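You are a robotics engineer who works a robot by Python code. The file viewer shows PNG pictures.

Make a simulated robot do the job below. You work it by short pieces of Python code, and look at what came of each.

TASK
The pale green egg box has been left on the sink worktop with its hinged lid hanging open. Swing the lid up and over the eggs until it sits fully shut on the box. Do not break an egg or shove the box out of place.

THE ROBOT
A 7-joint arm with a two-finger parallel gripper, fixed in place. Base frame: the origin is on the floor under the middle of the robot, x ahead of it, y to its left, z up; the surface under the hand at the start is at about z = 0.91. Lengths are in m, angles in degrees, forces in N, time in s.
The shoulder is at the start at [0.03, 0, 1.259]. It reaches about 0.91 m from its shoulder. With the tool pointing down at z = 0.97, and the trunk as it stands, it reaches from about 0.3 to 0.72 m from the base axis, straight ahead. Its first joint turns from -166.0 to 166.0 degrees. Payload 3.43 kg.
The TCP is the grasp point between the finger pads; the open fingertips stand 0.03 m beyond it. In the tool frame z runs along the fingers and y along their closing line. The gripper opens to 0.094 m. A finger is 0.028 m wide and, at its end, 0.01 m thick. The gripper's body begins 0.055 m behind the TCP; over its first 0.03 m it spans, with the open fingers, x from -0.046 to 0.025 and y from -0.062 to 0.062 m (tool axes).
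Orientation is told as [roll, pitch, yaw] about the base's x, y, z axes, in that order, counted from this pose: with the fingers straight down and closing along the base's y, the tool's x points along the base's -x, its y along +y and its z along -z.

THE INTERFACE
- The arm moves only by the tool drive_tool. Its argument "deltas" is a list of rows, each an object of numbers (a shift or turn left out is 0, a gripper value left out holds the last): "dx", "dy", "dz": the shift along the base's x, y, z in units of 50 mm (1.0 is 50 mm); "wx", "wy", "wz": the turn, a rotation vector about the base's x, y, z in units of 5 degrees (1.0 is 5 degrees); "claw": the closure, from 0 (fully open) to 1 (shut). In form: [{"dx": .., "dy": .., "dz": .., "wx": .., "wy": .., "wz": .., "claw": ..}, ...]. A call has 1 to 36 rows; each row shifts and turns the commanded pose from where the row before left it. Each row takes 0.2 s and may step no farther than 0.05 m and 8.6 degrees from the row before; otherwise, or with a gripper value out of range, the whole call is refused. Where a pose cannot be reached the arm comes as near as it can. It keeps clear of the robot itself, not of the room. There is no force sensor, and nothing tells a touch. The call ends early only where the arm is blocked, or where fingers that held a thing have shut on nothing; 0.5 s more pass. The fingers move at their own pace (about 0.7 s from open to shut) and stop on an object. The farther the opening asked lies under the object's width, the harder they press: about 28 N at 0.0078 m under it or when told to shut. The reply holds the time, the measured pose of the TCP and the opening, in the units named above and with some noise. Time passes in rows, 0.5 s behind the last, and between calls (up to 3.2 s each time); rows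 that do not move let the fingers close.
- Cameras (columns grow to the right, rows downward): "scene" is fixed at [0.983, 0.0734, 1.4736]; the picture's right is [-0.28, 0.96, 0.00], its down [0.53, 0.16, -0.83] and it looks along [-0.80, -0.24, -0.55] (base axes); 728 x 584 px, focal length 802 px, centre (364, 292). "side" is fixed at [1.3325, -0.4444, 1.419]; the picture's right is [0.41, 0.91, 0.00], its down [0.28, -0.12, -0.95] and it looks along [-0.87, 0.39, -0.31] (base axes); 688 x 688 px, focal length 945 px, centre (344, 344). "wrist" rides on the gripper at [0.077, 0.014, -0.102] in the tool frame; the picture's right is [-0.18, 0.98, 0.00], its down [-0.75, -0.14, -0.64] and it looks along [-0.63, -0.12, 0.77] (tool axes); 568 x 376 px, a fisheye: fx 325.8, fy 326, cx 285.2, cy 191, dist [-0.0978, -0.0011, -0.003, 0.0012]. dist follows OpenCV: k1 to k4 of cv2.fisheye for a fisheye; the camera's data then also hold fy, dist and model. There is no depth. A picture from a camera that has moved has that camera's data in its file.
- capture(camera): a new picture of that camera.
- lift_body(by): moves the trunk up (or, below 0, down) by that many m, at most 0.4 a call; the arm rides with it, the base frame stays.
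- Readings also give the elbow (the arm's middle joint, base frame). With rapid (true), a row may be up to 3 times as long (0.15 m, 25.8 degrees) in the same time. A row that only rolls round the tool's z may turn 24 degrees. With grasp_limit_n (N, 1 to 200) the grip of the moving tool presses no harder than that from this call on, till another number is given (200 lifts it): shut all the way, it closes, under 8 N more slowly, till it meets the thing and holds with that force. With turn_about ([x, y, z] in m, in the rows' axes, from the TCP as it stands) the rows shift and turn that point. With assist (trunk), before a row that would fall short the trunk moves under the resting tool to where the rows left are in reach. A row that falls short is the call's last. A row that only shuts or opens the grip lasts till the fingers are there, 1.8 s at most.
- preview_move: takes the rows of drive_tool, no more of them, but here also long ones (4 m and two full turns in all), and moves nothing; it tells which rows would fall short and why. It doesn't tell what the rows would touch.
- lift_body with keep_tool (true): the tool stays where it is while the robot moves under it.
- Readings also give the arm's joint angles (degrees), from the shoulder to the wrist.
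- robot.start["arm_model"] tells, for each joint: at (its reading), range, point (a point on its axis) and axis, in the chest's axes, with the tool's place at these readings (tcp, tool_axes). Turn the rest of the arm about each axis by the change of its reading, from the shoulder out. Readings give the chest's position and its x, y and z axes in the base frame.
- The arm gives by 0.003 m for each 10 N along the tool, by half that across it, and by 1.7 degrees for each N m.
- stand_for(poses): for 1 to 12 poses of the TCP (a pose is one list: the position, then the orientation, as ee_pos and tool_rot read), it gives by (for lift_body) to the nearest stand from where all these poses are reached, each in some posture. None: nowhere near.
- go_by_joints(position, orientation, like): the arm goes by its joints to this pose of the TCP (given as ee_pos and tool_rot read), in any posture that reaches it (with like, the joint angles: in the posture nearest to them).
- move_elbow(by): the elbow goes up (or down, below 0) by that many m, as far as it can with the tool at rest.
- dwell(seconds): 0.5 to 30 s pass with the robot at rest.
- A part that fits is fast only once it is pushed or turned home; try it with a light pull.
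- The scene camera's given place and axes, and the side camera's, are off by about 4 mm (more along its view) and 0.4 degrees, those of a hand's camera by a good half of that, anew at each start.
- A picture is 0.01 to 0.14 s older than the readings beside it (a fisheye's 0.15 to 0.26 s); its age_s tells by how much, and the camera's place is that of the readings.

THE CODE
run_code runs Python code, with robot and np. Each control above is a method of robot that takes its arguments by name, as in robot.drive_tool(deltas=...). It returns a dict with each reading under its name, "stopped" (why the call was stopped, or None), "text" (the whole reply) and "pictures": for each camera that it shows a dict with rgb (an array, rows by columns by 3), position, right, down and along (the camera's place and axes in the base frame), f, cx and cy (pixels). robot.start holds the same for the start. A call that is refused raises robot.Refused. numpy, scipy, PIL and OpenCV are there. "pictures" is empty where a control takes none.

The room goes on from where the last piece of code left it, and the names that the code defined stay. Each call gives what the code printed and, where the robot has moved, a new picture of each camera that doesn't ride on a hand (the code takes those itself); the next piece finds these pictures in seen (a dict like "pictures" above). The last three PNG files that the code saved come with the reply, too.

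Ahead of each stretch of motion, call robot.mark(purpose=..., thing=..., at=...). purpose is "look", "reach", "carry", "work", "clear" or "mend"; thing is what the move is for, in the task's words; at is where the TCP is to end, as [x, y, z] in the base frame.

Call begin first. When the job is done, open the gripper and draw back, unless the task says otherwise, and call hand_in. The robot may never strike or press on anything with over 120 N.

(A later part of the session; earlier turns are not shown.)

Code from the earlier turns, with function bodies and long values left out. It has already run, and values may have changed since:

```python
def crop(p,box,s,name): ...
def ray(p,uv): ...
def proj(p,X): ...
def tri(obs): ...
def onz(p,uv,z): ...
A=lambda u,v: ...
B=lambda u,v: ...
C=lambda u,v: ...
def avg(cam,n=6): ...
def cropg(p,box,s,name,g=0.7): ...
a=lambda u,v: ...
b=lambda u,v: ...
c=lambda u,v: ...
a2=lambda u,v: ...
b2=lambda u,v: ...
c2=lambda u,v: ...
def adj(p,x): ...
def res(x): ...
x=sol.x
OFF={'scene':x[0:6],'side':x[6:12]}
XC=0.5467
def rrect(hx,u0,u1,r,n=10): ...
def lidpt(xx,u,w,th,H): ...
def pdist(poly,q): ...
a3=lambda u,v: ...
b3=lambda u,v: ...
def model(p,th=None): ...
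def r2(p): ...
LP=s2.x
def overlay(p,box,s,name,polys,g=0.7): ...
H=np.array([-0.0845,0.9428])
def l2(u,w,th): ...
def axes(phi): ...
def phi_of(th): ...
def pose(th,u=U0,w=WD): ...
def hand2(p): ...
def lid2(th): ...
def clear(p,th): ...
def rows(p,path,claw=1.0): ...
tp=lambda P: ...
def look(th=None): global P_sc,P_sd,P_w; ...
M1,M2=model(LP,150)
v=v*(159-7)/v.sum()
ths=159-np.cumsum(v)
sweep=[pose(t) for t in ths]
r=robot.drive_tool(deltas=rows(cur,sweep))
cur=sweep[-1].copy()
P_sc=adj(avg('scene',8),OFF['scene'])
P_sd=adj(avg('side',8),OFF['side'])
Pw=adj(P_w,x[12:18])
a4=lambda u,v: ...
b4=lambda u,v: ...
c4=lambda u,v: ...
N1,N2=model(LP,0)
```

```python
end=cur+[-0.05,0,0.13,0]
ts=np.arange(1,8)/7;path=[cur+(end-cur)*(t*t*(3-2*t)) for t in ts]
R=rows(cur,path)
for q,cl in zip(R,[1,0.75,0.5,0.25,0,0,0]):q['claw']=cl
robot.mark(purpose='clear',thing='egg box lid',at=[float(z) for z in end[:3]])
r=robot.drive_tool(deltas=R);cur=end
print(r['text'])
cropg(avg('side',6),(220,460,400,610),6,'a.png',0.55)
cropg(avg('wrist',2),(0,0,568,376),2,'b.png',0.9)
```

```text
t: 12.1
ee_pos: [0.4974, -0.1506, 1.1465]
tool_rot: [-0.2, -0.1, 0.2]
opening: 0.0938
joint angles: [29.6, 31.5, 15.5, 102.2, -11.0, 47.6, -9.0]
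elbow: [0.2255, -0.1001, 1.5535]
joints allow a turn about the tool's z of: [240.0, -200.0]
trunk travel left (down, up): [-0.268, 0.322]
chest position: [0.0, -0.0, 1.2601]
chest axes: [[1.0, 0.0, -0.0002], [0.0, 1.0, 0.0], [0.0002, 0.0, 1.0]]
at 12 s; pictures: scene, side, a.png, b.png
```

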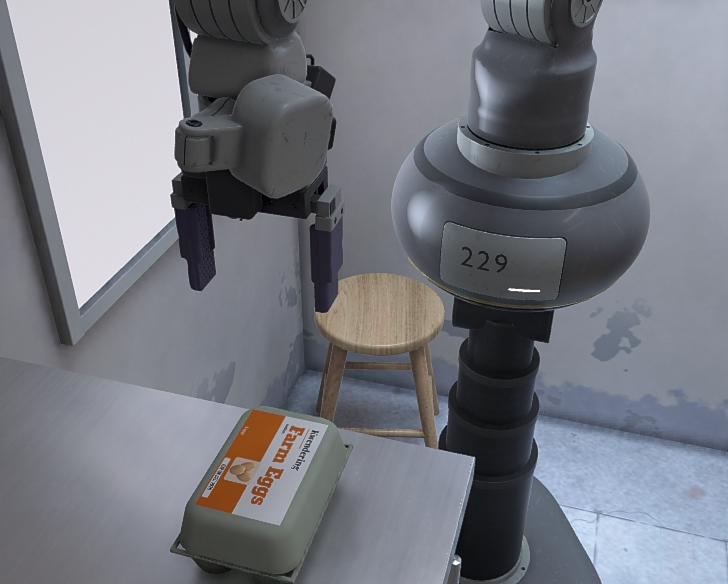

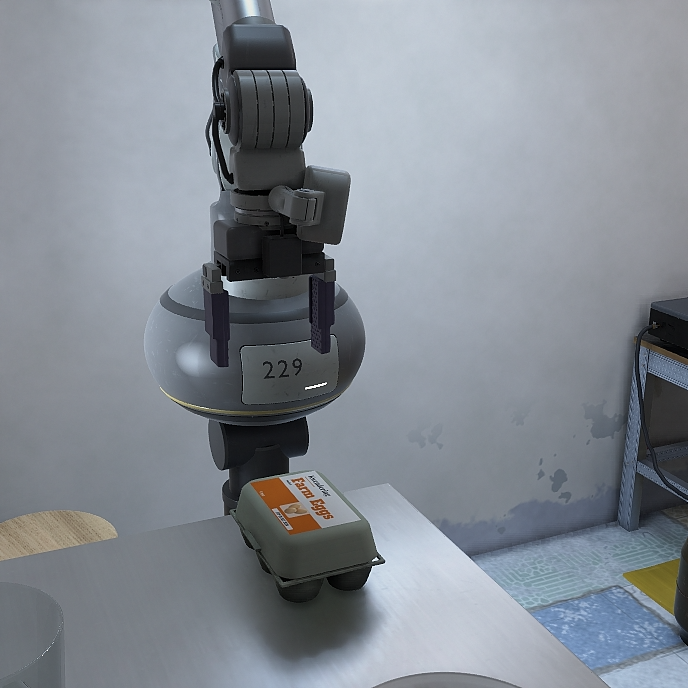

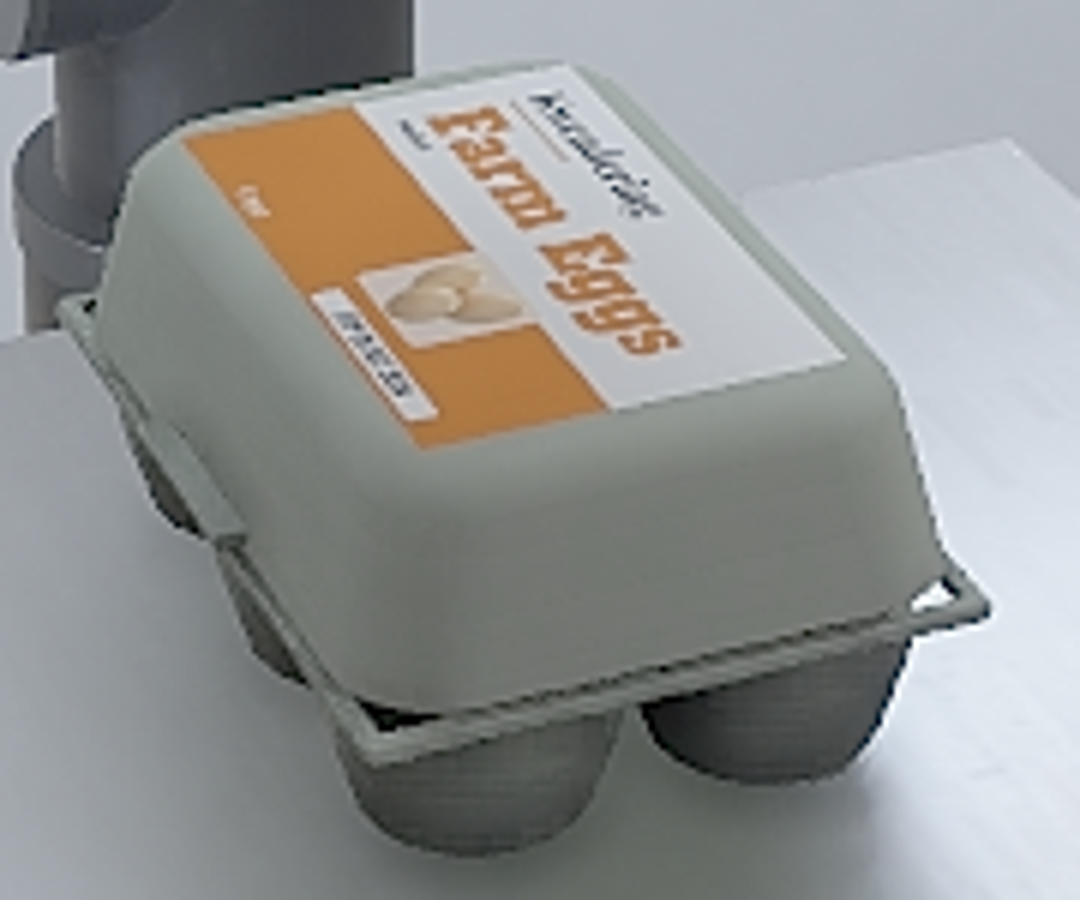

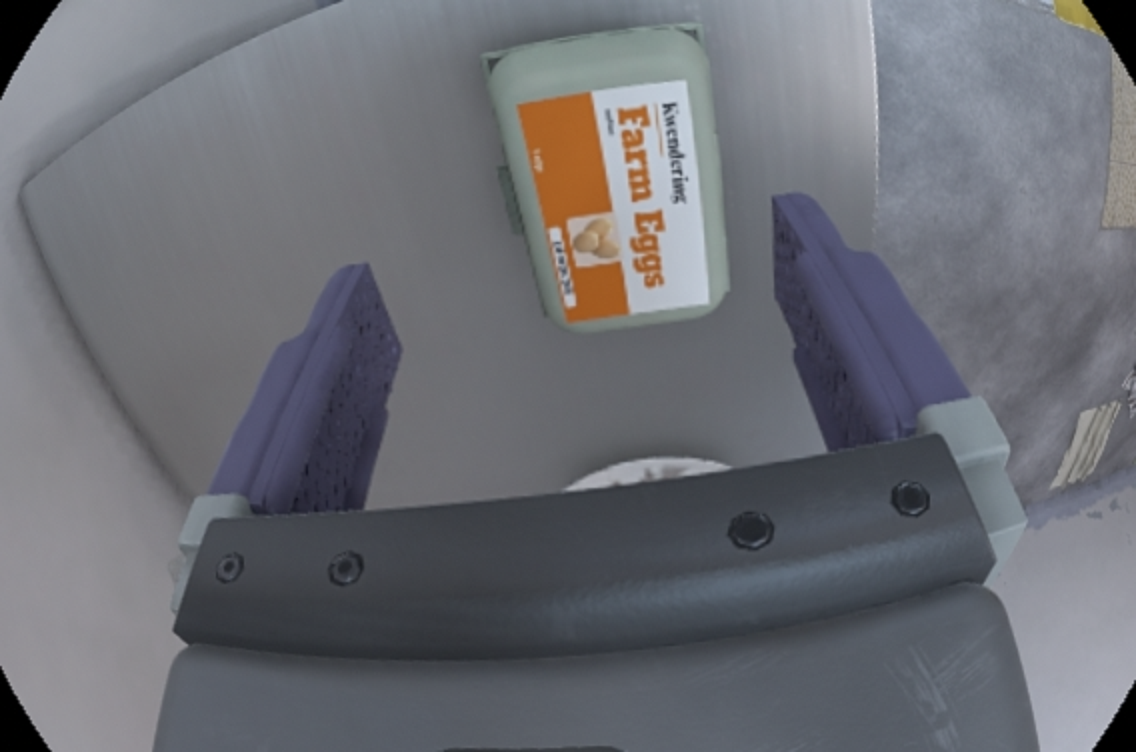

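Request:
hand_in()

```text
Handed in.
```

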